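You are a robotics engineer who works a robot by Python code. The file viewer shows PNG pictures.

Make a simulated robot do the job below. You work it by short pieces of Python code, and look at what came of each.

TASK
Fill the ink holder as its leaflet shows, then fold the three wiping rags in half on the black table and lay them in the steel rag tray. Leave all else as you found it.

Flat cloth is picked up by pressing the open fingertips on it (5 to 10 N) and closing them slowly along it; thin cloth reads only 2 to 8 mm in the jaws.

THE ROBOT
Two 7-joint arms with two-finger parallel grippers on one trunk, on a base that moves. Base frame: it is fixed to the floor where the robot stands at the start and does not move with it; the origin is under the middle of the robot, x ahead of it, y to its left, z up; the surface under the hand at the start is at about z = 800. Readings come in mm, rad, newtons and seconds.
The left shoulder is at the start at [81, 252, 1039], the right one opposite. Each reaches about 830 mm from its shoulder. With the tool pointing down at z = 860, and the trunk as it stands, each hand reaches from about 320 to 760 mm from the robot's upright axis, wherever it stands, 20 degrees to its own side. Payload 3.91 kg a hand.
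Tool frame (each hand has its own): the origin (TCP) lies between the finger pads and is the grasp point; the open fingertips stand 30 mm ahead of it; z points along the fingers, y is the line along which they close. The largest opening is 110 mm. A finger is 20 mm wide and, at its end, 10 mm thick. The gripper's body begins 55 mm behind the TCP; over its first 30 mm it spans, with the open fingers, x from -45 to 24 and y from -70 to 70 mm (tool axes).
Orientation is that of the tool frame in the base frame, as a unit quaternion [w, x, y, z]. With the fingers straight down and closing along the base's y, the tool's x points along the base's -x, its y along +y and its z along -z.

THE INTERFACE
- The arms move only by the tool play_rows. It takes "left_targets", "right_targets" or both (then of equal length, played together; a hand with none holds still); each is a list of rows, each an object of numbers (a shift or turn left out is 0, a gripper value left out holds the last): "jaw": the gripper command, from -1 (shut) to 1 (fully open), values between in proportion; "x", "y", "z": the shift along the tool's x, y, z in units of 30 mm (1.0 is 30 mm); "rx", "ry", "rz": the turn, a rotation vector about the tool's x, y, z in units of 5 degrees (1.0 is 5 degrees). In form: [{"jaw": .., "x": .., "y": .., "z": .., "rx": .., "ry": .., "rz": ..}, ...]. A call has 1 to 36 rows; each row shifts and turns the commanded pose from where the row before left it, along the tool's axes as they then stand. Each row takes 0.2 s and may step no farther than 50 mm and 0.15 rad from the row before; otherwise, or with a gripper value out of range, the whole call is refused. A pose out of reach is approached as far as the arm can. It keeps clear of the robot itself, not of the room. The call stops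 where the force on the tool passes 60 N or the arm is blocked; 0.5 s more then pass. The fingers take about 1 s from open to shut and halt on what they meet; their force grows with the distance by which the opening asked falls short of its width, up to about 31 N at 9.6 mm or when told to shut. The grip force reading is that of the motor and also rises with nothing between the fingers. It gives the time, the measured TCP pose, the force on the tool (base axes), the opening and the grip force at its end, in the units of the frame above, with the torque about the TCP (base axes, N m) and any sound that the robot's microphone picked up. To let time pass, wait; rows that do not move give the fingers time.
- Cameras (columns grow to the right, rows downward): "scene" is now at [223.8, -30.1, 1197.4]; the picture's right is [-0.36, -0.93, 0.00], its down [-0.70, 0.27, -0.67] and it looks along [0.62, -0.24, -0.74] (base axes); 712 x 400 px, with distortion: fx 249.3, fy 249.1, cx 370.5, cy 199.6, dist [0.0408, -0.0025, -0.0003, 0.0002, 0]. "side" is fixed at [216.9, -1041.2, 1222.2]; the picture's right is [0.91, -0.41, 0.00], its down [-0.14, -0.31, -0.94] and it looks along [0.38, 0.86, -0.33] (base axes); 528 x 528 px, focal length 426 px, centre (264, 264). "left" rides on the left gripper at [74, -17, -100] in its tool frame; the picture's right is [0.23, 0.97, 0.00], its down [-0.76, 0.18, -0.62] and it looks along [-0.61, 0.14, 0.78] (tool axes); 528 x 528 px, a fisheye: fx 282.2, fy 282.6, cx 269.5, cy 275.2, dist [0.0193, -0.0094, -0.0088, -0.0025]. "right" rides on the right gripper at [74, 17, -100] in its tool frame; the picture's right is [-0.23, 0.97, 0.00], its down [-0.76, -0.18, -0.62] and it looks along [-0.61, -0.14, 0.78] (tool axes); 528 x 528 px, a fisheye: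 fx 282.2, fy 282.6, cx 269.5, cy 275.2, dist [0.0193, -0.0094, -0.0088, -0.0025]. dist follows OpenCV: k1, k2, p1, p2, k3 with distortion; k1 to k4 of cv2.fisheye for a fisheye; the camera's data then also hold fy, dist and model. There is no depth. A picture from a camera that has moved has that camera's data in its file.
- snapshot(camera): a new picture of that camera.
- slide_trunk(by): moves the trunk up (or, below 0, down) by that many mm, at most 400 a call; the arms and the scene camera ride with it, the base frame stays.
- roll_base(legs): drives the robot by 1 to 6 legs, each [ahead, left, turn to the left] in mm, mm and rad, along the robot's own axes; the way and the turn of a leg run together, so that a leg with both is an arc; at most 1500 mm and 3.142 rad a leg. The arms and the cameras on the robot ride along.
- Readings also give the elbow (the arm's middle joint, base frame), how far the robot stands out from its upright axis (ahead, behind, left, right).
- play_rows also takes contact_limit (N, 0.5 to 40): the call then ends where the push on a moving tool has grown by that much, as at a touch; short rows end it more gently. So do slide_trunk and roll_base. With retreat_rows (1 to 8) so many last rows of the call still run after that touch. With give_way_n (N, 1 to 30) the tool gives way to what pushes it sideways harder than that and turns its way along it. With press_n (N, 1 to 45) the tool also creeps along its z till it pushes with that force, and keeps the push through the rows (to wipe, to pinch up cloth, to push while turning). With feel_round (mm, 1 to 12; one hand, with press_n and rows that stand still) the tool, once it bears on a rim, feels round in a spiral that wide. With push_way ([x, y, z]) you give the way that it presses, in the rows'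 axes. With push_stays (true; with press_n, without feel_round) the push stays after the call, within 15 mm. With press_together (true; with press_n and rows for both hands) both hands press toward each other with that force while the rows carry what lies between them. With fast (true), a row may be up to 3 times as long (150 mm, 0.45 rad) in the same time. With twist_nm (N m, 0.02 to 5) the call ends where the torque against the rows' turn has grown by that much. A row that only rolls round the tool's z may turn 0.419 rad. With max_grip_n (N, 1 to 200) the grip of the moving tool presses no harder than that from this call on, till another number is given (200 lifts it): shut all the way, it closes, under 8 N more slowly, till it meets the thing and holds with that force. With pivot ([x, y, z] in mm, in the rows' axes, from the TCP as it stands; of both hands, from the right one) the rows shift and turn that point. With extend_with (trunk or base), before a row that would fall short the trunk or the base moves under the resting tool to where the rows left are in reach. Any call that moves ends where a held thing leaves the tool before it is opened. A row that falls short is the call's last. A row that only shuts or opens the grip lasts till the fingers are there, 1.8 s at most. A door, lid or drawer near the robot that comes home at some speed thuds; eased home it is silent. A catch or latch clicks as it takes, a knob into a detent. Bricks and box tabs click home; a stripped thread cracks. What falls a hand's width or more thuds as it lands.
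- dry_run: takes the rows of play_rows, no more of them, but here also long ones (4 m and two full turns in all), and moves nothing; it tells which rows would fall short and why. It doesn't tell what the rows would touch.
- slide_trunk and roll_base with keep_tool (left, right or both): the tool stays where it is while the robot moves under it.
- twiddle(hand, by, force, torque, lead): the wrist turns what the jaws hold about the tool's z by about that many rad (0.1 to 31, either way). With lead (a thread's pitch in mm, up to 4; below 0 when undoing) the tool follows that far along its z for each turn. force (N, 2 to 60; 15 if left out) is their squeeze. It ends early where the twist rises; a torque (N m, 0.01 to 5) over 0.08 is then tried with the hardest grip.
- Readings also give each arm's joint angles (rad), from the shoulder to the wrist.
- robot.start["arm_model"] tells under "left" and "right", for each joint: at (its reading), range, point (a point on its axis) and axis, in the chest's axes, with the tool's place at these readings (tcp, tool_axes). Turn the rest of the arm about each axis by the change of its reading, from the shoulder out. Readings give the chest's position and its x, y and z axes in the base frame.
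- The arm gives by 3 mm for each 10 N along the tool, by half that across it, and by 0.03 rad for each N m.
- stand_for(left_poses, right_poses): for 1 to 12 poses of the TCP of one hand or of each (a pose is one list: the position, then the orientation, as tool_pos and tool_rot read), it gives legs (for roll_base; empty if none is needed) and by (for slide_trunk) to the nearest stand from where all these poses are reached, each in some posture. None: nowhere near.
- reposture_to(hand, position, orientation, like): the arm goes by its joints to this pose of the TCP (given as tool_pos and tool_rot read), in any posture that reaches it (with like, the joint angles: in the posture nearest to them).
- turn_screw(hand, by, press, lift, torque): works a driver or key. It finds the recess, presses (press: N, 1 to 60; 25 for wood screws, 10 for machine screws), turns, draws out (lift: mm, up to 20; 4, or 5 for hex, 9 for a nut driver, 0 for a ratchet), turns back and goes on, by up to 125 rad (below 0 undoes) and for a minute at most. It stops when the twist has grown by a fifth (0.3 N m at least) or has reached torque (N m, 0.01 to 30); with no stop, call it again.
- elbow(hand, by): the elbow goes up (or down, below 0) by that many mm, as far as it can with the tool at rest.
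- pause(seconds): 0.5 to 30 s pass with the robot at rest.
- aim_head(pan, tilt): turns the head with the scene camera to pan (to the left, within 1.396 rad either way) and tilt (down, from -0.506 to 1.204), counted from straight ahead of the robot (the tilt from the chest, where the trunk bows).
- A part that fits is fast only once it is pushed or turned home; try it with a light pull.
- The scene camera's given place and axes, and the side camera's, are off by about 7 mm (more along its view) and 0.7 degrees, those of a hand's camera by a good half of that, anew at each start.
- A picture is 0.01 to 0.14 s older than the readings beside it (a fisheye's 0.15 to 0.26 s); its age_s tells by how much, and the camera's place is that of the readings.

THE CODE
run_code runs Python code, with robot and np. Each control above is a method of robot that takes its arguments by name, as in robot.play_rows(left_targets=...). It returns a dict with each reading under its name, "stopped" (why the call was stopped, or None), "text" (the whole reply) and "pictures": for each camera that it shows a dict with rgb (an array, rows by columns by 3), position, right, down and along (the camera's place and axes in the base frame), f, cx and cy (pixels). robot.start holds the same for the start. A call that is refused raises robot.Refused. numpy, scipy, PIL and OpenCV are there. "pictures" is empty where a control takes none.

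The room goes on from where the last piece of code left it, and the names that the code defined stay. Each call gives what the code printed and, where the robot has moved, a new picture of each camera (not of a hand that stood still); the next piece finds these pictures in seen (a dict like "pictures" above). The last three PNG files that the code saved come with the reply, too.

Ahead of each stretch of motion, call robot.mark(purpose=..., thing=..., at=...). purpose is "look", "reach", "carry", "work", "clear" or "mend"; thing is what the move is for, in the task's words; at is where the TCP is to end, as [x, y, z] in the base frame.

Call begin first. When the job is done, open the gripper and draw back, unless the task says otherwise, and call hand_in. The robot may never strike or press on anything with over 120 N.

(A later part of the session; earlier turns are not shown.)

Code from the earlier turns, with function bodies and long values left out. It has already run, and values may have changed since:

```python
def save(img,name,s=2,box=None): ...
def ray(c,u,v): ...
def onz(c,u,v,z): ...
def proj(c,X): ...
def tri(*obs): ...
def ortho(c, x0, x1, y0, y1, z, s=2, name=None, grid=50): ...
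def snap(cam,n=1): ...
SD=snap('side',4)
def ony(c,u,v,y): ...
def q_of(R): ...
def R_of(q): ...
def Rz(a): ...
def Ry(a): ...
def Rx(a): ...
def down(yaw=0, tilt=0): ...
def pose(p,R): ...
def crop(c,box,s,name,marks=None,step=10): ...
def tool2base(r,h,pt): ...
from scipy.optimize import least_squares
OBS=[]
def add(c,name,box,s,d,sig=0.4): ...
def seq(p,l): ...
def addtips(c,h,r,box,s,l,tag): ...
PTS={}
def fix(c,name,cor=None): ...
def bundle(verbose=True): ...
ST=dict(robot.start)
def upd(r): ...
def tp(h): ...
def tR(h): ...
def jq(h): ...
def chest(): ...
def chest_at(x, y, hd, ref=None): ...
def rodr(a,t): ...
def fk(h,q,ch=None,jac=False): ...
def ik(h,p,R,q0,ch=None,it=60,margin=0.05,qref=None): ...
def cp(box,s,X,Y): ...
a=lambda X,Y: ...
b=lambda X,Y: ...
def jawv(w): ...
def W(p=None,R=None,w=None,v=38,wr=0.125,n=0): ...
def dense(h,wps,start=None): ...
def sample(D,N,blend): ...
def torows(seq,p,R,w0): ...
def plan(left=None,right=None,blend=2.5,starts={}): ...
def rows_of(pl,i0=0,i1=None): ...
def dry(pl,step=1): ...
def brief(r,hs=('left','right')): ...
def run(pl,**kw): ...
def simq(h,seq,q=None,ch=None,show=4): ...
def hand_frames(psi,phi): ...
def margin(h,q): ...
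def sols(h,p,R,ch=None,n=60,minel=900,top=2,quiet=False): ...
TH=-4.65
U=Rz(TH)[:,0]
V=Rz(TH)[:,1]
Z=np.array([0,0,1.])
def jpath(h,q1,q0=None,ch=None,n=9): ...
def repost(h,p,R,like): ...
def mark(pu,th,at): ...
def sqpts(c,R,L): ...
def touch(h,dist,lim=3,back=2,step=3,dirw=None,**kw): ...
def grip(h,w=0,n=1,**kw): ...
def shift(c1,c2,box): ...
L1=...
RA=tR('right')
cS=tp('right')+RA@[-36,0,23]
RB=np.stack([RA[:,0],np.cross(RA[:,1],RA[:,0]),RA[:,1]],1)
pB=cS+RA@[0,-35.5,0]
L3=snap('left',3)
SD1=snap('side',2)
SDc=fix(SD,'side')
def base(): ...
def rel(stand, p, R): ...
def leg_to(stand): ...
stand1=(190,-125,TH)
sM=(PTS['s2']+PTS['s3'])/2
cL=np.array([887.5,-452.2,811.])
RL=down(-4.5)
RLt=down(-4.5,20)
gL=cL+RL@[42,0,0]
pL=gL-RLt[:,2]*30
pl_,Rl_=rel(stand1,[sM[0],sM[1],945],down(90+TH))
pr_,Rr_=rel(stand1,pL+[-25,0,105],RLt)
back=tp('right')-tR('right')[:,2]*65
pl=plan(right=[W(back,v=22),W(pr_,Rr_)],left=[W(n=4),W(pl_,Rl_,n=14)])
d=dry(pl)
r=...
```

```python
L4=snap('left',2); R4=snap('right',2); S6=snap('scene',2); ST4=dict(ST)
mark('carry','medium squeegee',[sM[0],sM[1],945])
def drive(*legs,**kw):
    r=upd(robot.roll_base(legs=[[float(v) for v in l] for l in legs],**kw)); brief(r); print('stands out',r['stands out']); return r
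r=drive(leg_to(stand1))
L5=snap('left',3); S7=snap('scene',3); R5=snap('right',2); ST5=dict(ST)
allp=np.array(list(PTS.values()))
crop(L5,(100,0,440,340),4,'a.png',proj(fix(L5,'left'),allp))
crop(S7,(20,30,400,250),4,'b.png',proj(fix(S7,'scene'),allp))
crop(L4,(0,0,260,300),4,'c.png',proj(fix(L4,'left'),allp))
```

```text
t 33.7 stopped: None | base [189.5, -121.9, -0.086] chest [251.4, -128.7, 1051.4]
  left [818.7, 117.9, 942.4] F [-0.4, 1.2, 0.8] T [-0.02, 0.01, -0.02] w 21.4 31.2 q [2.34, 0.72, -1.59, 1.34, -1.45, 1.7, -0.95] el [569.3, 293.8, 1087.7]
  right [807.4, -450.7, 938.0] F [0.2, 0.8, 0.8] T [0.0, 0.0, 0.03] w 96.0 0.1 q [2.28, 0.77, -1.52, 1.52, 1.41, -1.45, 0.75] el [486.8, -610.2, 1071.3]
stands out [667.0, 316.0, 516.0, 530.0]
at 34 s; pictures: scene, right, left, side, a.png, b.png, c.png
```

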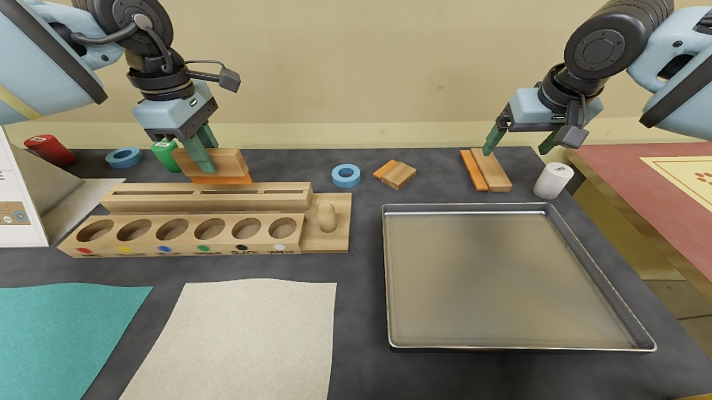

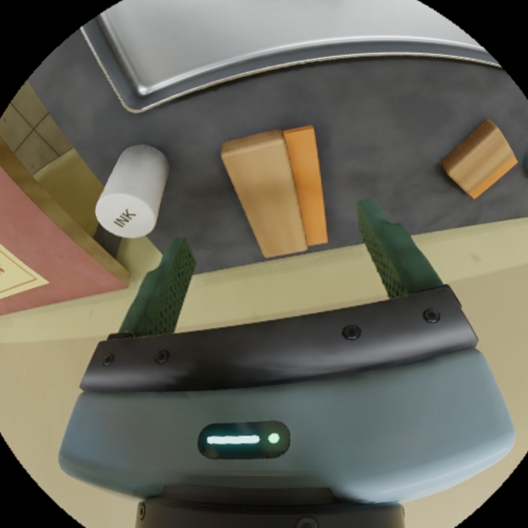

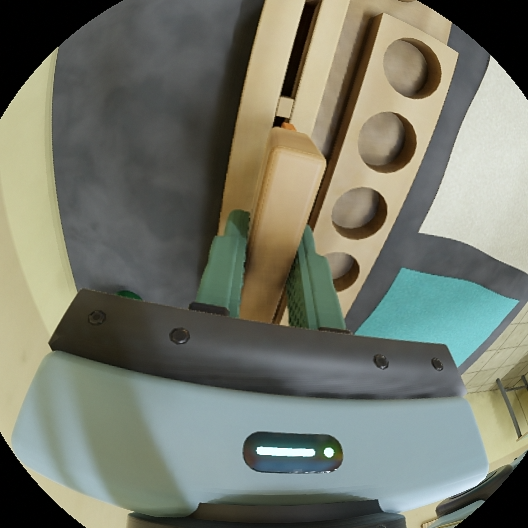

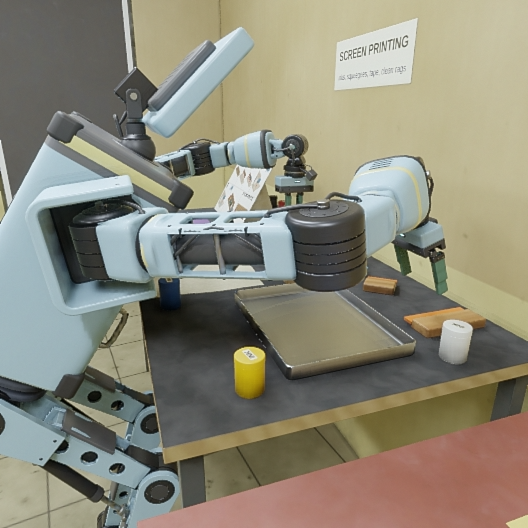

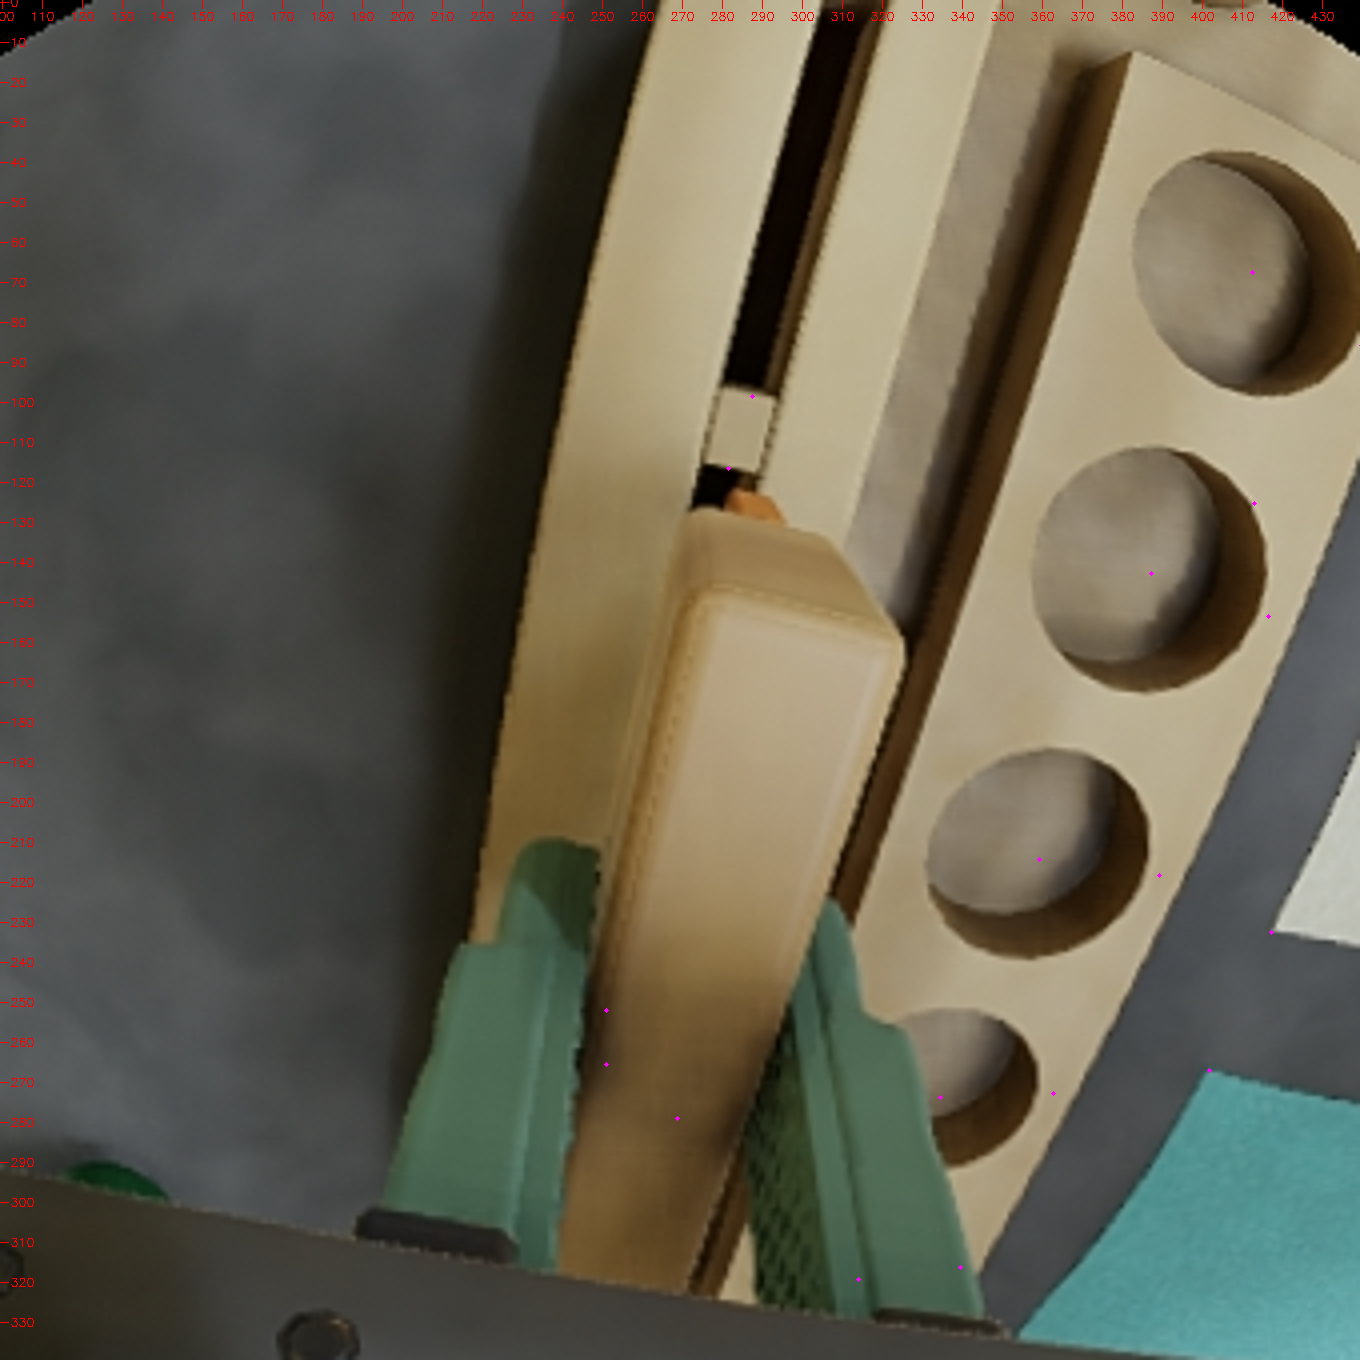

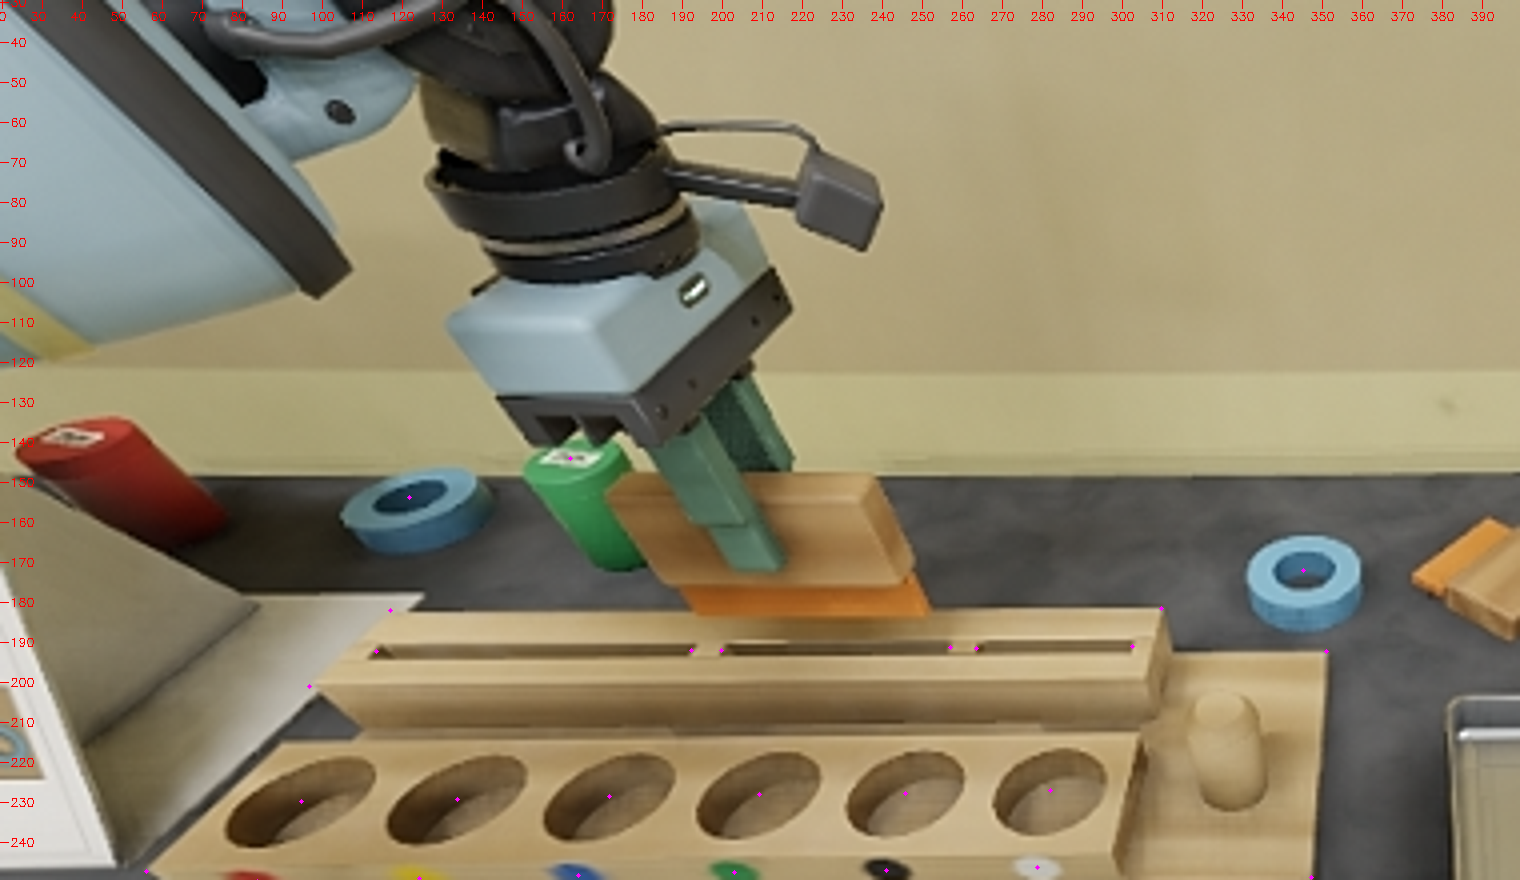

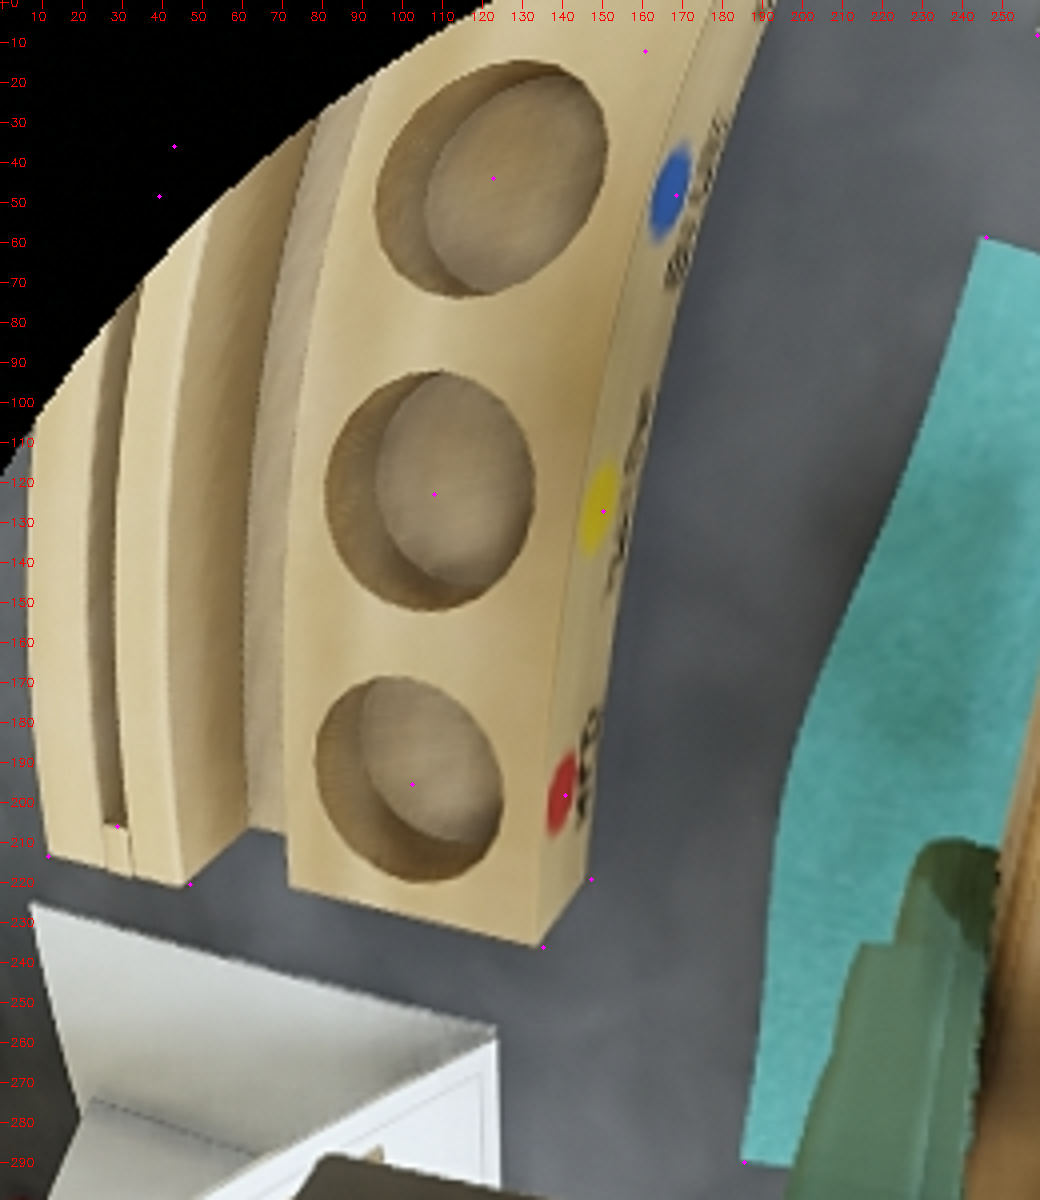

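```python
from scipy.ndimage import map_coordinates, gaussian_filter
def circfit(c,cen,r,win=4,ang=(0,360),Rm=None,fixr=False,sign=0,it=2,chan=None):
    img=gaussian_filter(c['rgb'].astype(float),(0.6,0.6,0)); cen=np.array(cen,float); Rm=np.eye(3) if Rm is None else Rm
    a=np.radians(np.linspace(ang[0],ang[1],90,endpoint=False)); D=np.stack([np.cos(a),np.sin(a),0*a],1)@Rm.T
    for k in range(it):
        rs=r+np.linspace(-win,win,41); Pn=cen+rs[None,:,None]*D[:,None,:]; uv=proj(c,Pn.reshape(-1,3))
        val=np.stack([map_coordinates(img[...,j],[uv[:,1],uv[:,0]],order=1,mode='nearest') for j in range(3)],1).reshape(len(a),len(rs),3)
        gr=np.gradient(val,axis=1); g=np.linalg.norm(gr,axis=2) if not sign else sign*(gr@(np.ones(3) if chan is None else np.array(chan,float)))
        j=g.argmax(1); w=np.sqrt(np.clip(g.max(1),0,None)); w=np.minimum(w/np.median(w),1); w[(j==0)|(j==40)]=0
        xy=rs[j][:,None]*np.stack([np.cos(a),np.sin(a)],1)
        f=lambda x:w*(np.hypot(xy[:,0]-x[0],xy[:,1]-x[1])-(r if fixr else x[2]))
        s=least_squares(f,[0,0,r],loss='cauchy',f_scale=0.3); cen=cen+Rm@[s.x[0],s.x[1],0]; r=r if fixr else s.x[2]; win=max(win/2,2)
    return cen,r,float(np.median(np.abs(s.fun)))
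def addring(c,name,k,r=24.8,sig=0.3,**kw):
    cc=fix(c,name); cen,rr,e=circfit(cc,PTS[k],r,**kw); u,v=proj(cc,cen)[0]; OBS.append((c,name,k,u,v,sig)); print(k,cen-PTS[k],round(rr,2),round(e,2))
for k in('h3','h4','h5'): addring(L5,'left',k,sign=1,win=3)
for k in('h0','h1','h2'): addring(L4,'left',k,sign=1,win=3)
for i in range(6): addring(S7,'scene','h%d'%i,sign=1,win=4)
add(L5,'left',(100,0),4,dict(s3=(729,468),s4=(750,389),cFL=(1272,931),tFR=(1209,1070)))
add(L4,'left',(0,0),4,dict(s0=(115,825),bBL=(50,857),bFL=(185,886),kFL=(537,946),kFLb=(586,880),tFR=(980,236),tFL=(741,1163),d0=(562,795),d1=(599,510),d2=(670,193)))
add(S7,'scene',(20,30),4,dict(bBR=(1161,609),pBR=(1328,652),bFL=(310,686),tape1=(1305,570),tape2=(410,496),green=(570,458),red=(72,438)))
add(SD,'side',(220,140),12,dict(red=(768,735)))
bundle()
for k in 's0 s1 s2 s3 s4 s5 h0 h1 h2 h3 h4 h5 bBL bFL bBR green red tape1 tape2'.split(): print(k,PTS[k],end='; ')
def inhand(h,off,L,ST_=None):  # squeegee held by the handle: x along, z to the blade
    R=tR(h); return tp(h)+R@np.array(off,float),np.stack([R[:,0],R[:,2],np.cross(R[:,0],R[:,2])],1)
def sqpts(c,R,L):
    l=[]
    for x in(-L/2,L/2): l+=[(x,-37.5,-11),(x,12.5,-11),(x,37.5,-3.5),(x,12.5,-3.5),(x,37.5,3.5),(x,-37.5,11),(x,12.5,11)]
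    return c+np.array(l)@R.T
sq=sqpts(*inhand('left',[0,0,33.4],110),110)
crop(L5,(250,85,345,180),12,'a.png',proj(fix(L5,'left'),np.vstack([sq,PTS['s3'],PTS['s4']])))
crop(S7,(165,135,275,205),13,'b.png',proj(fix(S7,'scene'),np.vstack([sq,PTS['s2'],PTS['s3']])))
```

```text
h3 [ 0.  -0.3  0. ] 25.34 0.19
h4 [-0.3 -0.4  0. ] 25.49 0.11
h5 [-0.5 -0.4  0. ] 25.52 0.18
h0 [ 1.8 -0.2  0. ] 25.47 0.14
h1 [ 2.4 -0.2  0. ] 25.56 0.14
h2 [ 1.9 -0.7  0. ] 25.57 0.16
h0 [ 0.4 -0.2  0. ] 25.26 0.41
h1 [ 0.8 -0.2  0. ] 25.26 0.5
h2 [ 0.1 -0.6  0. ] 25.19 0.36
h3 [-0.2 -0.3  0. ] 25.24 0.4
h4 [ 0.3 -0.2  0. ] 25.38 0.39
h5 [-0.3 -0.4  0. ] 25.47 0.3
scene [-0.56, -1.93, 7.24, 0.4, -0.53, 0.3]
side [-2.15, 2.51, -5.63, 0.01, -0.25, -0.42]
left [0.05, 0.76, -1.66, -0.02, 0.03, 0.18]
right [0.87, -2.8, -6.13, -0.66, -0.28, -0.15]
table dz [np.float64(-0.6882254491679634)]
rms 0.36271913398194167
[('right', 'righttipa3', [1.5, -2.0])]
s0 [841.6 345.3 842.6]; s1 [824.7 189.8 845.9]; s2 [826.2 176.7 844.1]; s3 [817.5  63.1 844.2]; s4 [816.1  48.9 843.7]; s5 [809.7 -30.1 844. ]; h0 [753.6 330.  832.7]; h1 [748.6 264.4 832.4]; h2 [743.4 198.4 832.3]; h3 [737.8 132.6 832.1]; h4 [732.4  66.8 832.3]; h5 [727.    0.9 832.4]; bBL [872.2 356.9 843.4]; bFL [817.2 358.7 844.4]; bBR [838.6 -42.2 844. ]; green [976.9 305.3 867.1]; red [1021.1  592.8  865.5]; tape1 [ 897.3 -117.5  817.5]; tape2 [1017.3  444.6  819.7];
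at 34 s; pictures: a.png, b.png
```

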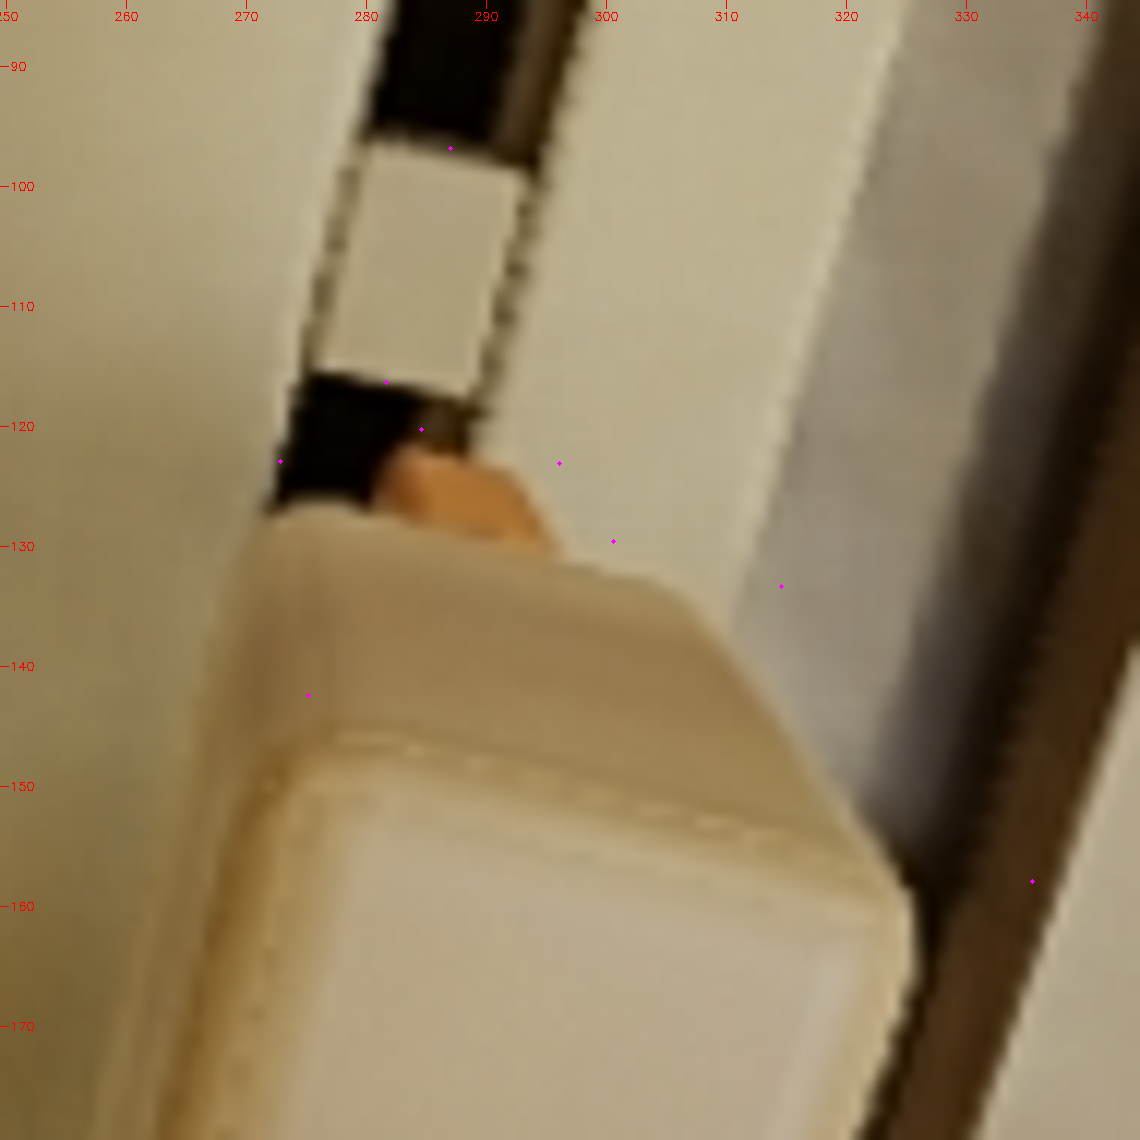

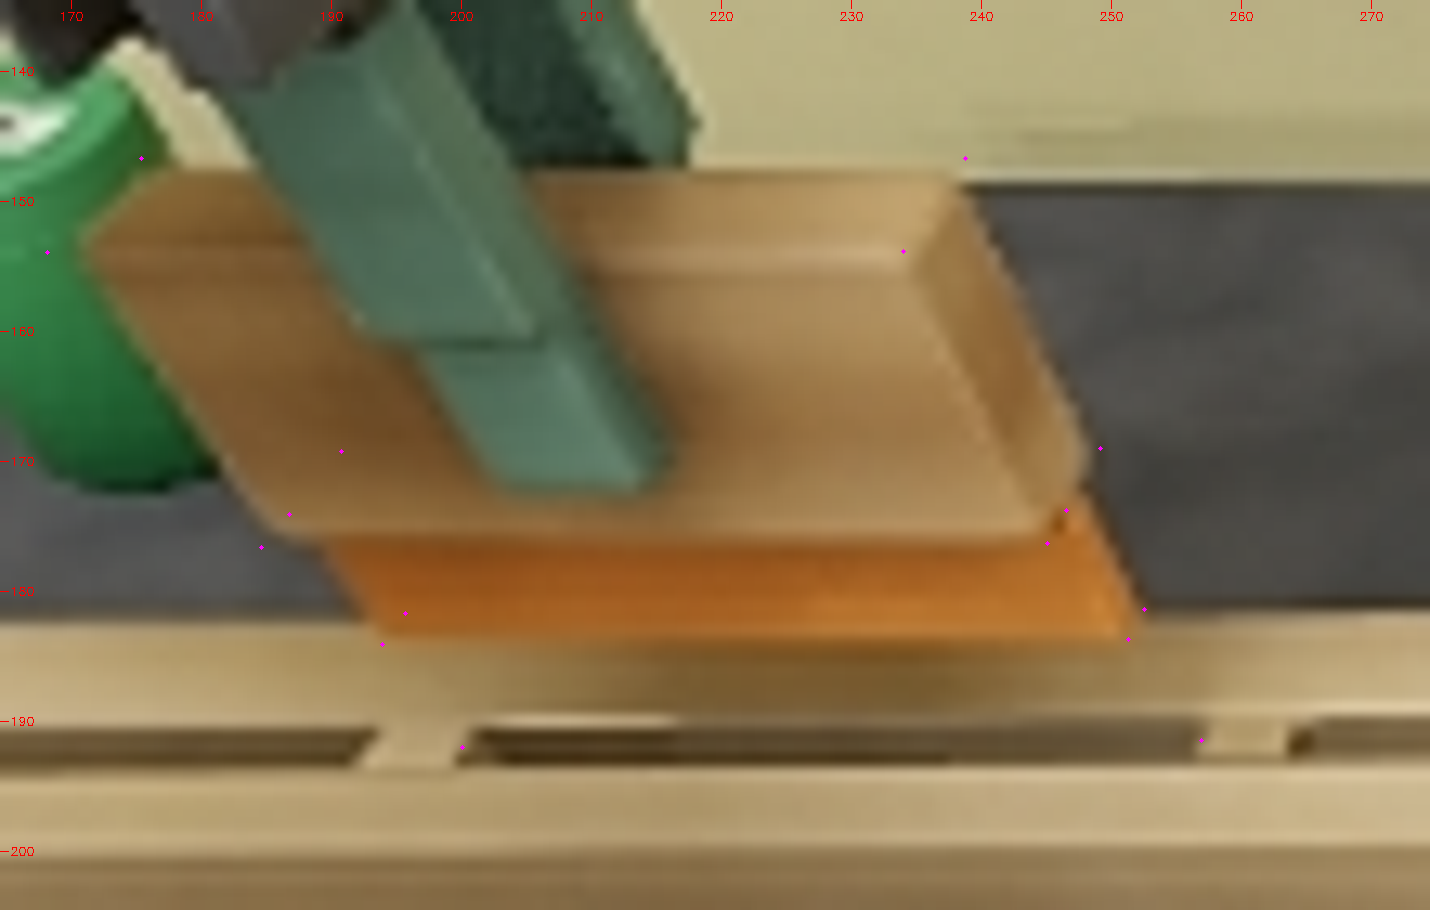

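```python
L5c=fix(L5,'left')
zt=tp('left')[2]-70.9
be=onz(L5c,*cp((250,85),12,457,455),zt); be_t=tR('left').T@(be-tp('left')); print('blade end in tool',be_t)
se=onz(L5c,*cp((250,85),12,392,386),844); print('slot end',se,PTS['s3'])
RS=down(90-4.62)
goal=se+V*2.2-RS@be_t; print('tcp at entry',goal)
mark('carry','medium squeegee',goal-[0,0,25])
r=run(plan(left=[W(goal+[0,0,5],RS,v=12)],blend=2))
def look_slot(k,be_t,box=(250,85,345,180)):
    c=snap('left',2); cc=fix(c,'left'); b=tp('left')+tR('left')@be_t; 
    crop(c,box,10,'a.png',proj(cc,[b,[b[0],b[1],844],k]))
    e=b-k; print('blade end - slot end  u,v,z',round(e@U,1),round(e@V,1),round(e[2],1)); return c
L6=look_slot(se,be_t)
S8=snap('scene',2); crop(S8,(165,145,285,215),10,'b.png')
```

```text
blade end in tool [54.1 -1.5 71.2]
slot end [817.1  63.3 844. ] [817.5  63.1 844.2]
tcp at entry [820.2 119.5 915.2]
t 34.9 stopped: None | base [189.7, -122.0, -0.086] chest [251.9, -129.1, 1051.4]
  left [822.0, 120.3, 920.3] F [0.3, -0.8, 0.3] T [0.02, 0.01, -0.01] w 21.4 31.3 q [2.31, 0.72, -1.6, 1.34, -1.48, 1.67, -0.94] el [571.6, 297.3, 1077.5]
   ["left joints allow a turn about the tool's z of: [1.92, -3.84]"]
  err left [1.8 0.8 0.1] [-0.07, 0.25, -0.0]
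blade end - slot end  u,v,z 1.4 3.0 5.2
at 35 s; pictures: scene, left, side, a.png, b.png
```

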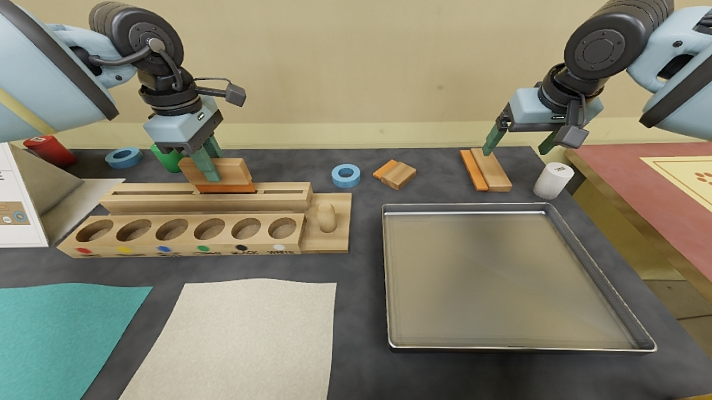

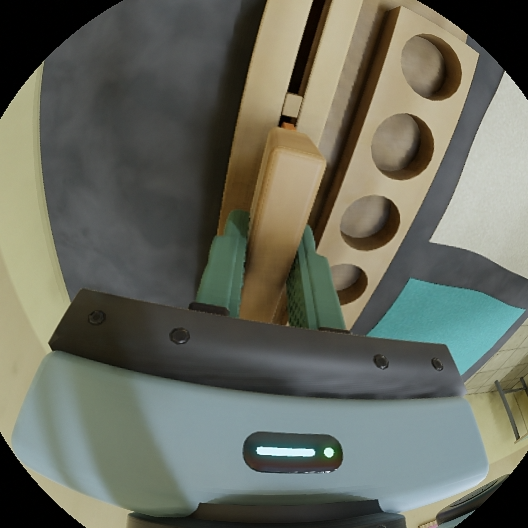

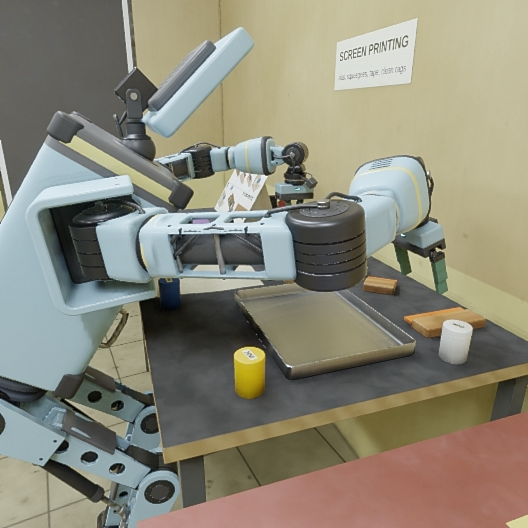

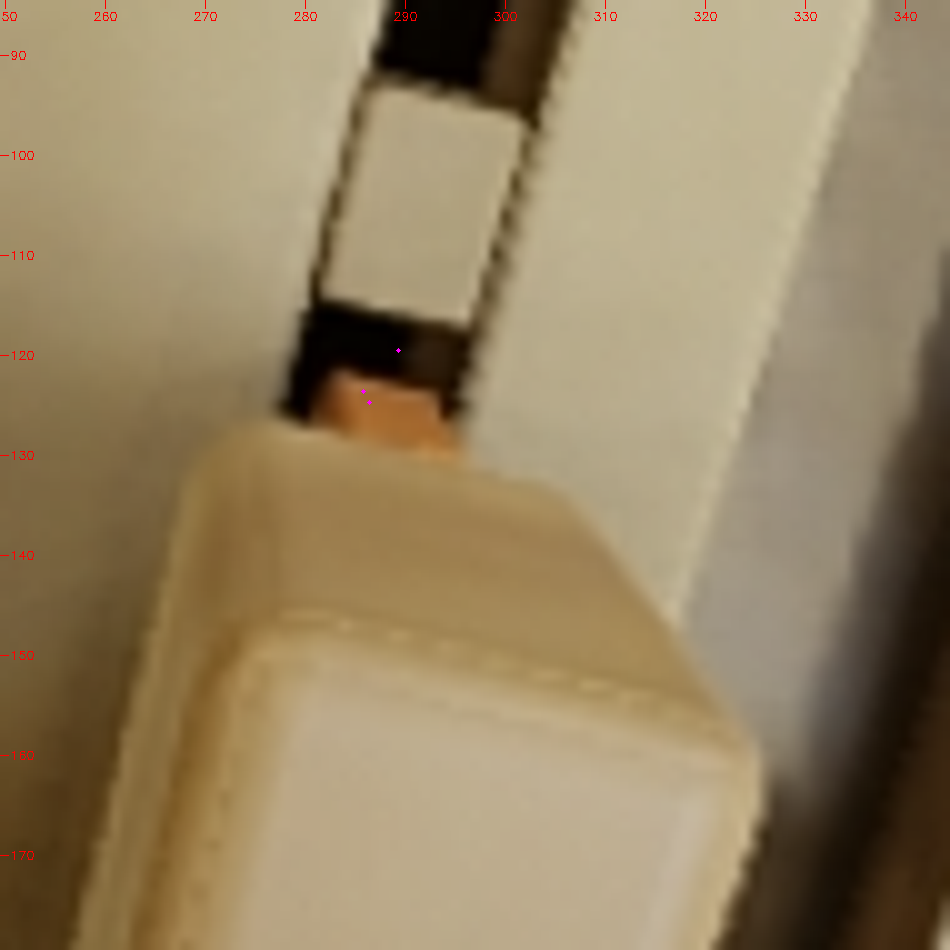

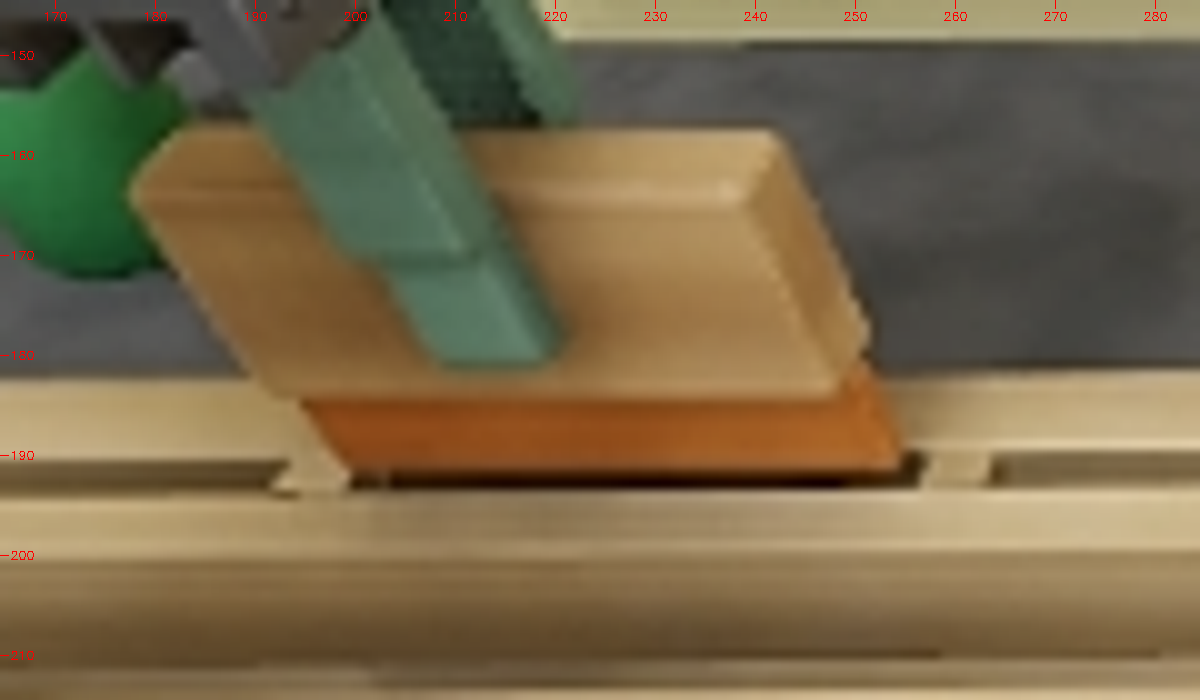

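```python
def guarded(h,deltas,lim=4,back=None,**kw):
    R=tR(h); rows=[dict(zip('xyz',map(float,R.T@np.array(d,float)/30))) for d in deltas]
    if back is not None: rows.append(dict(zip('xyz',map(float,R.T@np.array(back,float)/30)))); kw['retreat_rows']=1
    r=upd(robot.play_rows(**{h+'_targets':rows},contact_limit=lim,**kw)); brief(r,[h]); return r
r=guarded('left',[-V*2.2+U*0.6-Z*1.5,-Z*1.5]+[-Z*3]*3+[-Z*4]*4+[-Z*2.5]*3,4)
L7=snap('left',1); crop(L7,(230,60,380,210),6,'a.png')
S9=snap('scene',2); crop(S9,(165,145,285,215),10,'b.png')
```

```text
t 37.5 stopped: stopped in row 11 (left hand): the force on the tool changed by as much as was asked; the commanded pose now lies on the row's line, as far along as the tool got | base [189.7, -122.0, -0.086] chest [251.8, -129.1, 1051.4]
  left [822.6, 116.3, 894.8] F [-0.8, -0.3, -0.2] T [0.02, -0.03, 0.01] w 21.4 30.4 q [2.26, 0.73, -1.6, 1.36, -1.5, 1.62, -0.93] el [574.4, 295.3, 1065.1]
   ["left joints allow a turn about the tool's z of: [1.92, -3.84]", "stopped in row 11 (left hand): the force on the tool changed by as much as was asked; the commanded pose now lies on the row's line, as far along as the tool got"]
at 38 s; pictures: scene, left, side, a.png, b.png
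```

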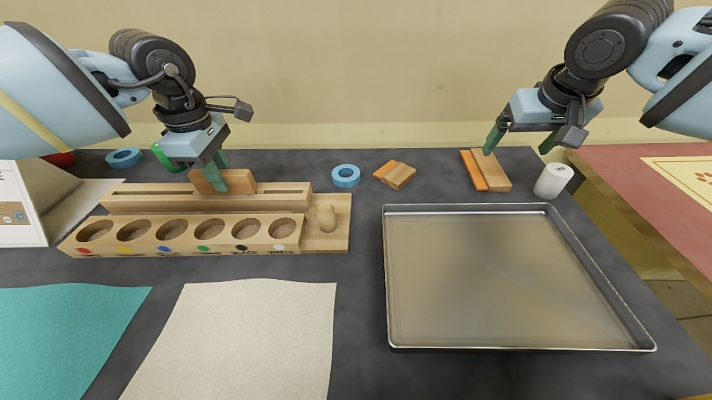

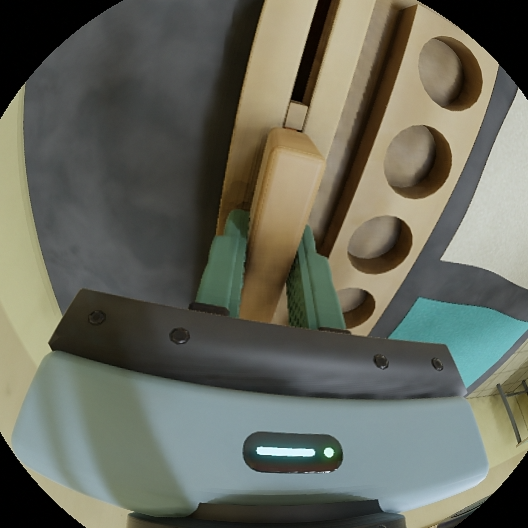

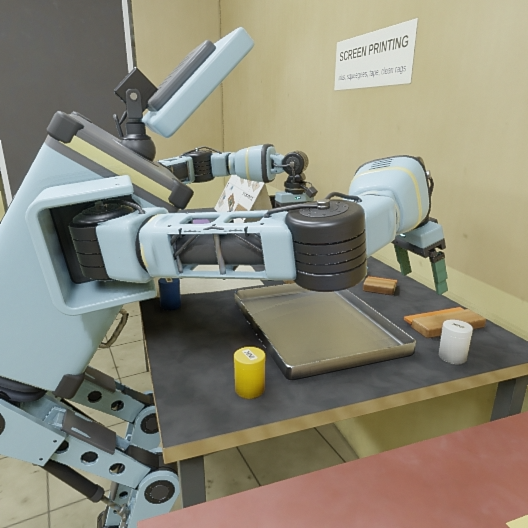

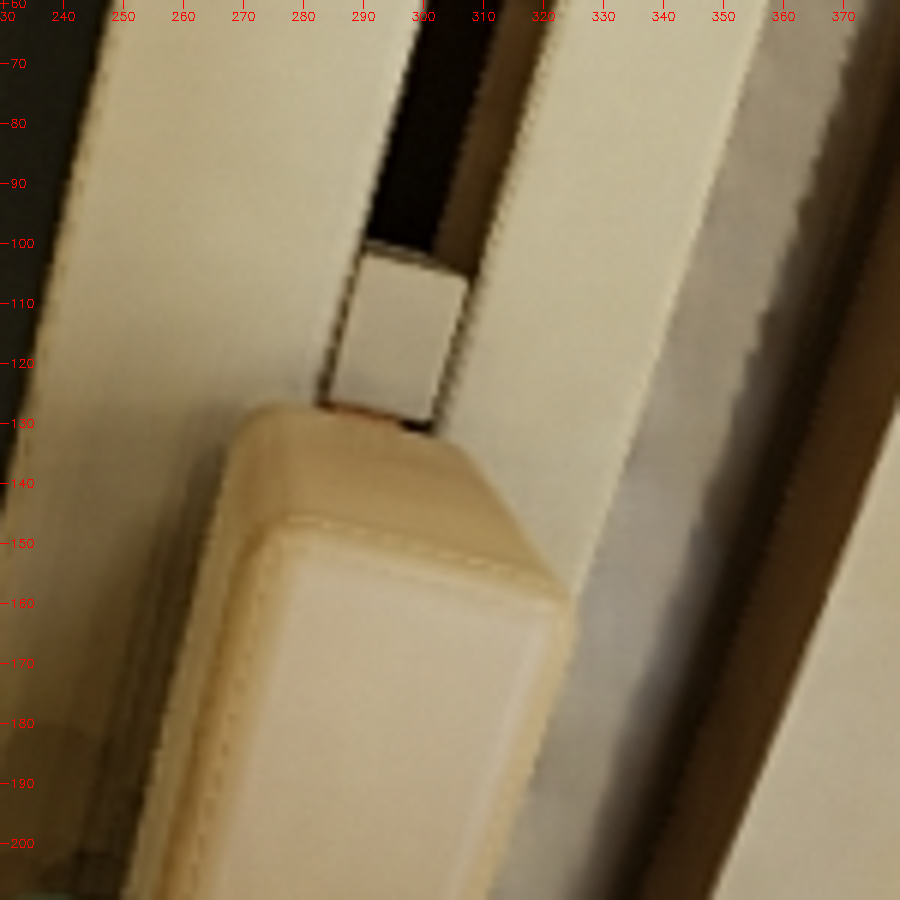

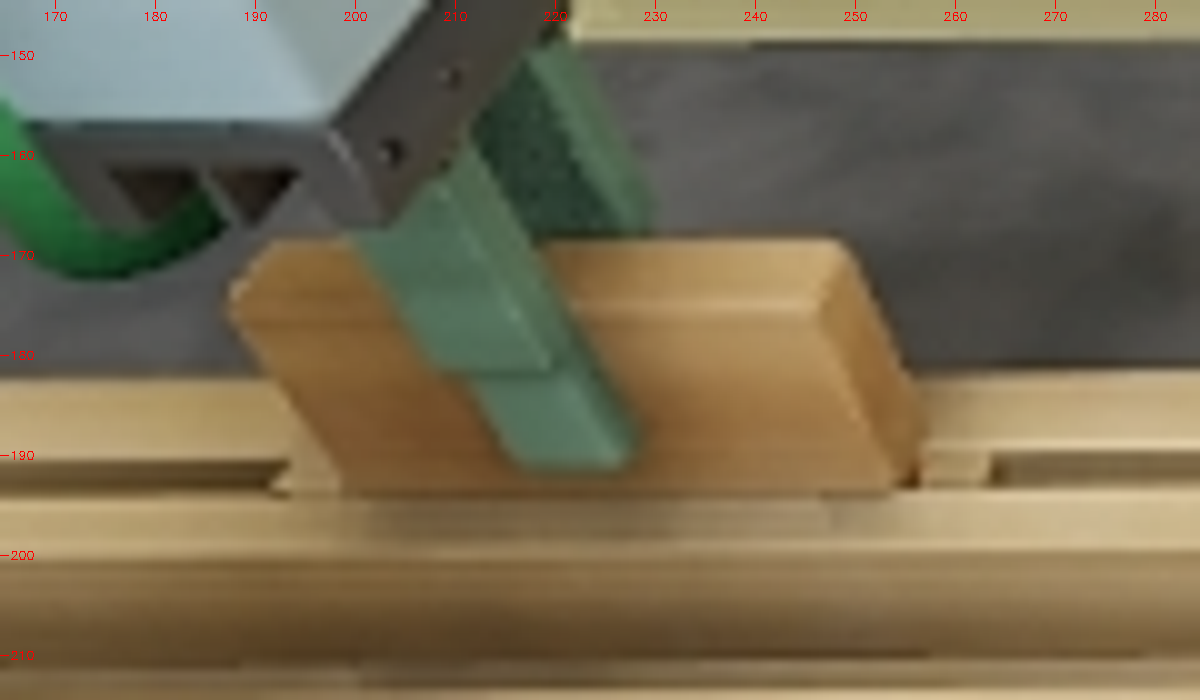

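```python
mark('clear','medium squeegee',tp('left')+[0,0,60])
r=grip('left',46)
R6=snap('right',3); R6c=fix(R6,'right')
ortho(R6c,780,1000,-600,-160,822,3.5,'a.png',grid=20)
S9=snap('scene',2); crop(S9,(165,145,285,215),8,'b.png')
```

```text
t 38.4 stopped: None | base [189.7, -122.0, -0.086] chest [251.9, -129.1, 1051.4]
  left [821.9, 116.8, 893.4] F [0.0, -0.2, 0.8] T [0.0, 0.02, -0.02] w 45.5 0.0 q [2.26, 0.73, -1.6, 1.36, -1.5, 1.62, -0.93] el [570.4, 300.7, 1066.0]
   ["left joints allow a turn about the tool's z of: [1.92, -3.84]"]
at 38 s; pictures: scene, left, side, a.png, b.png
```

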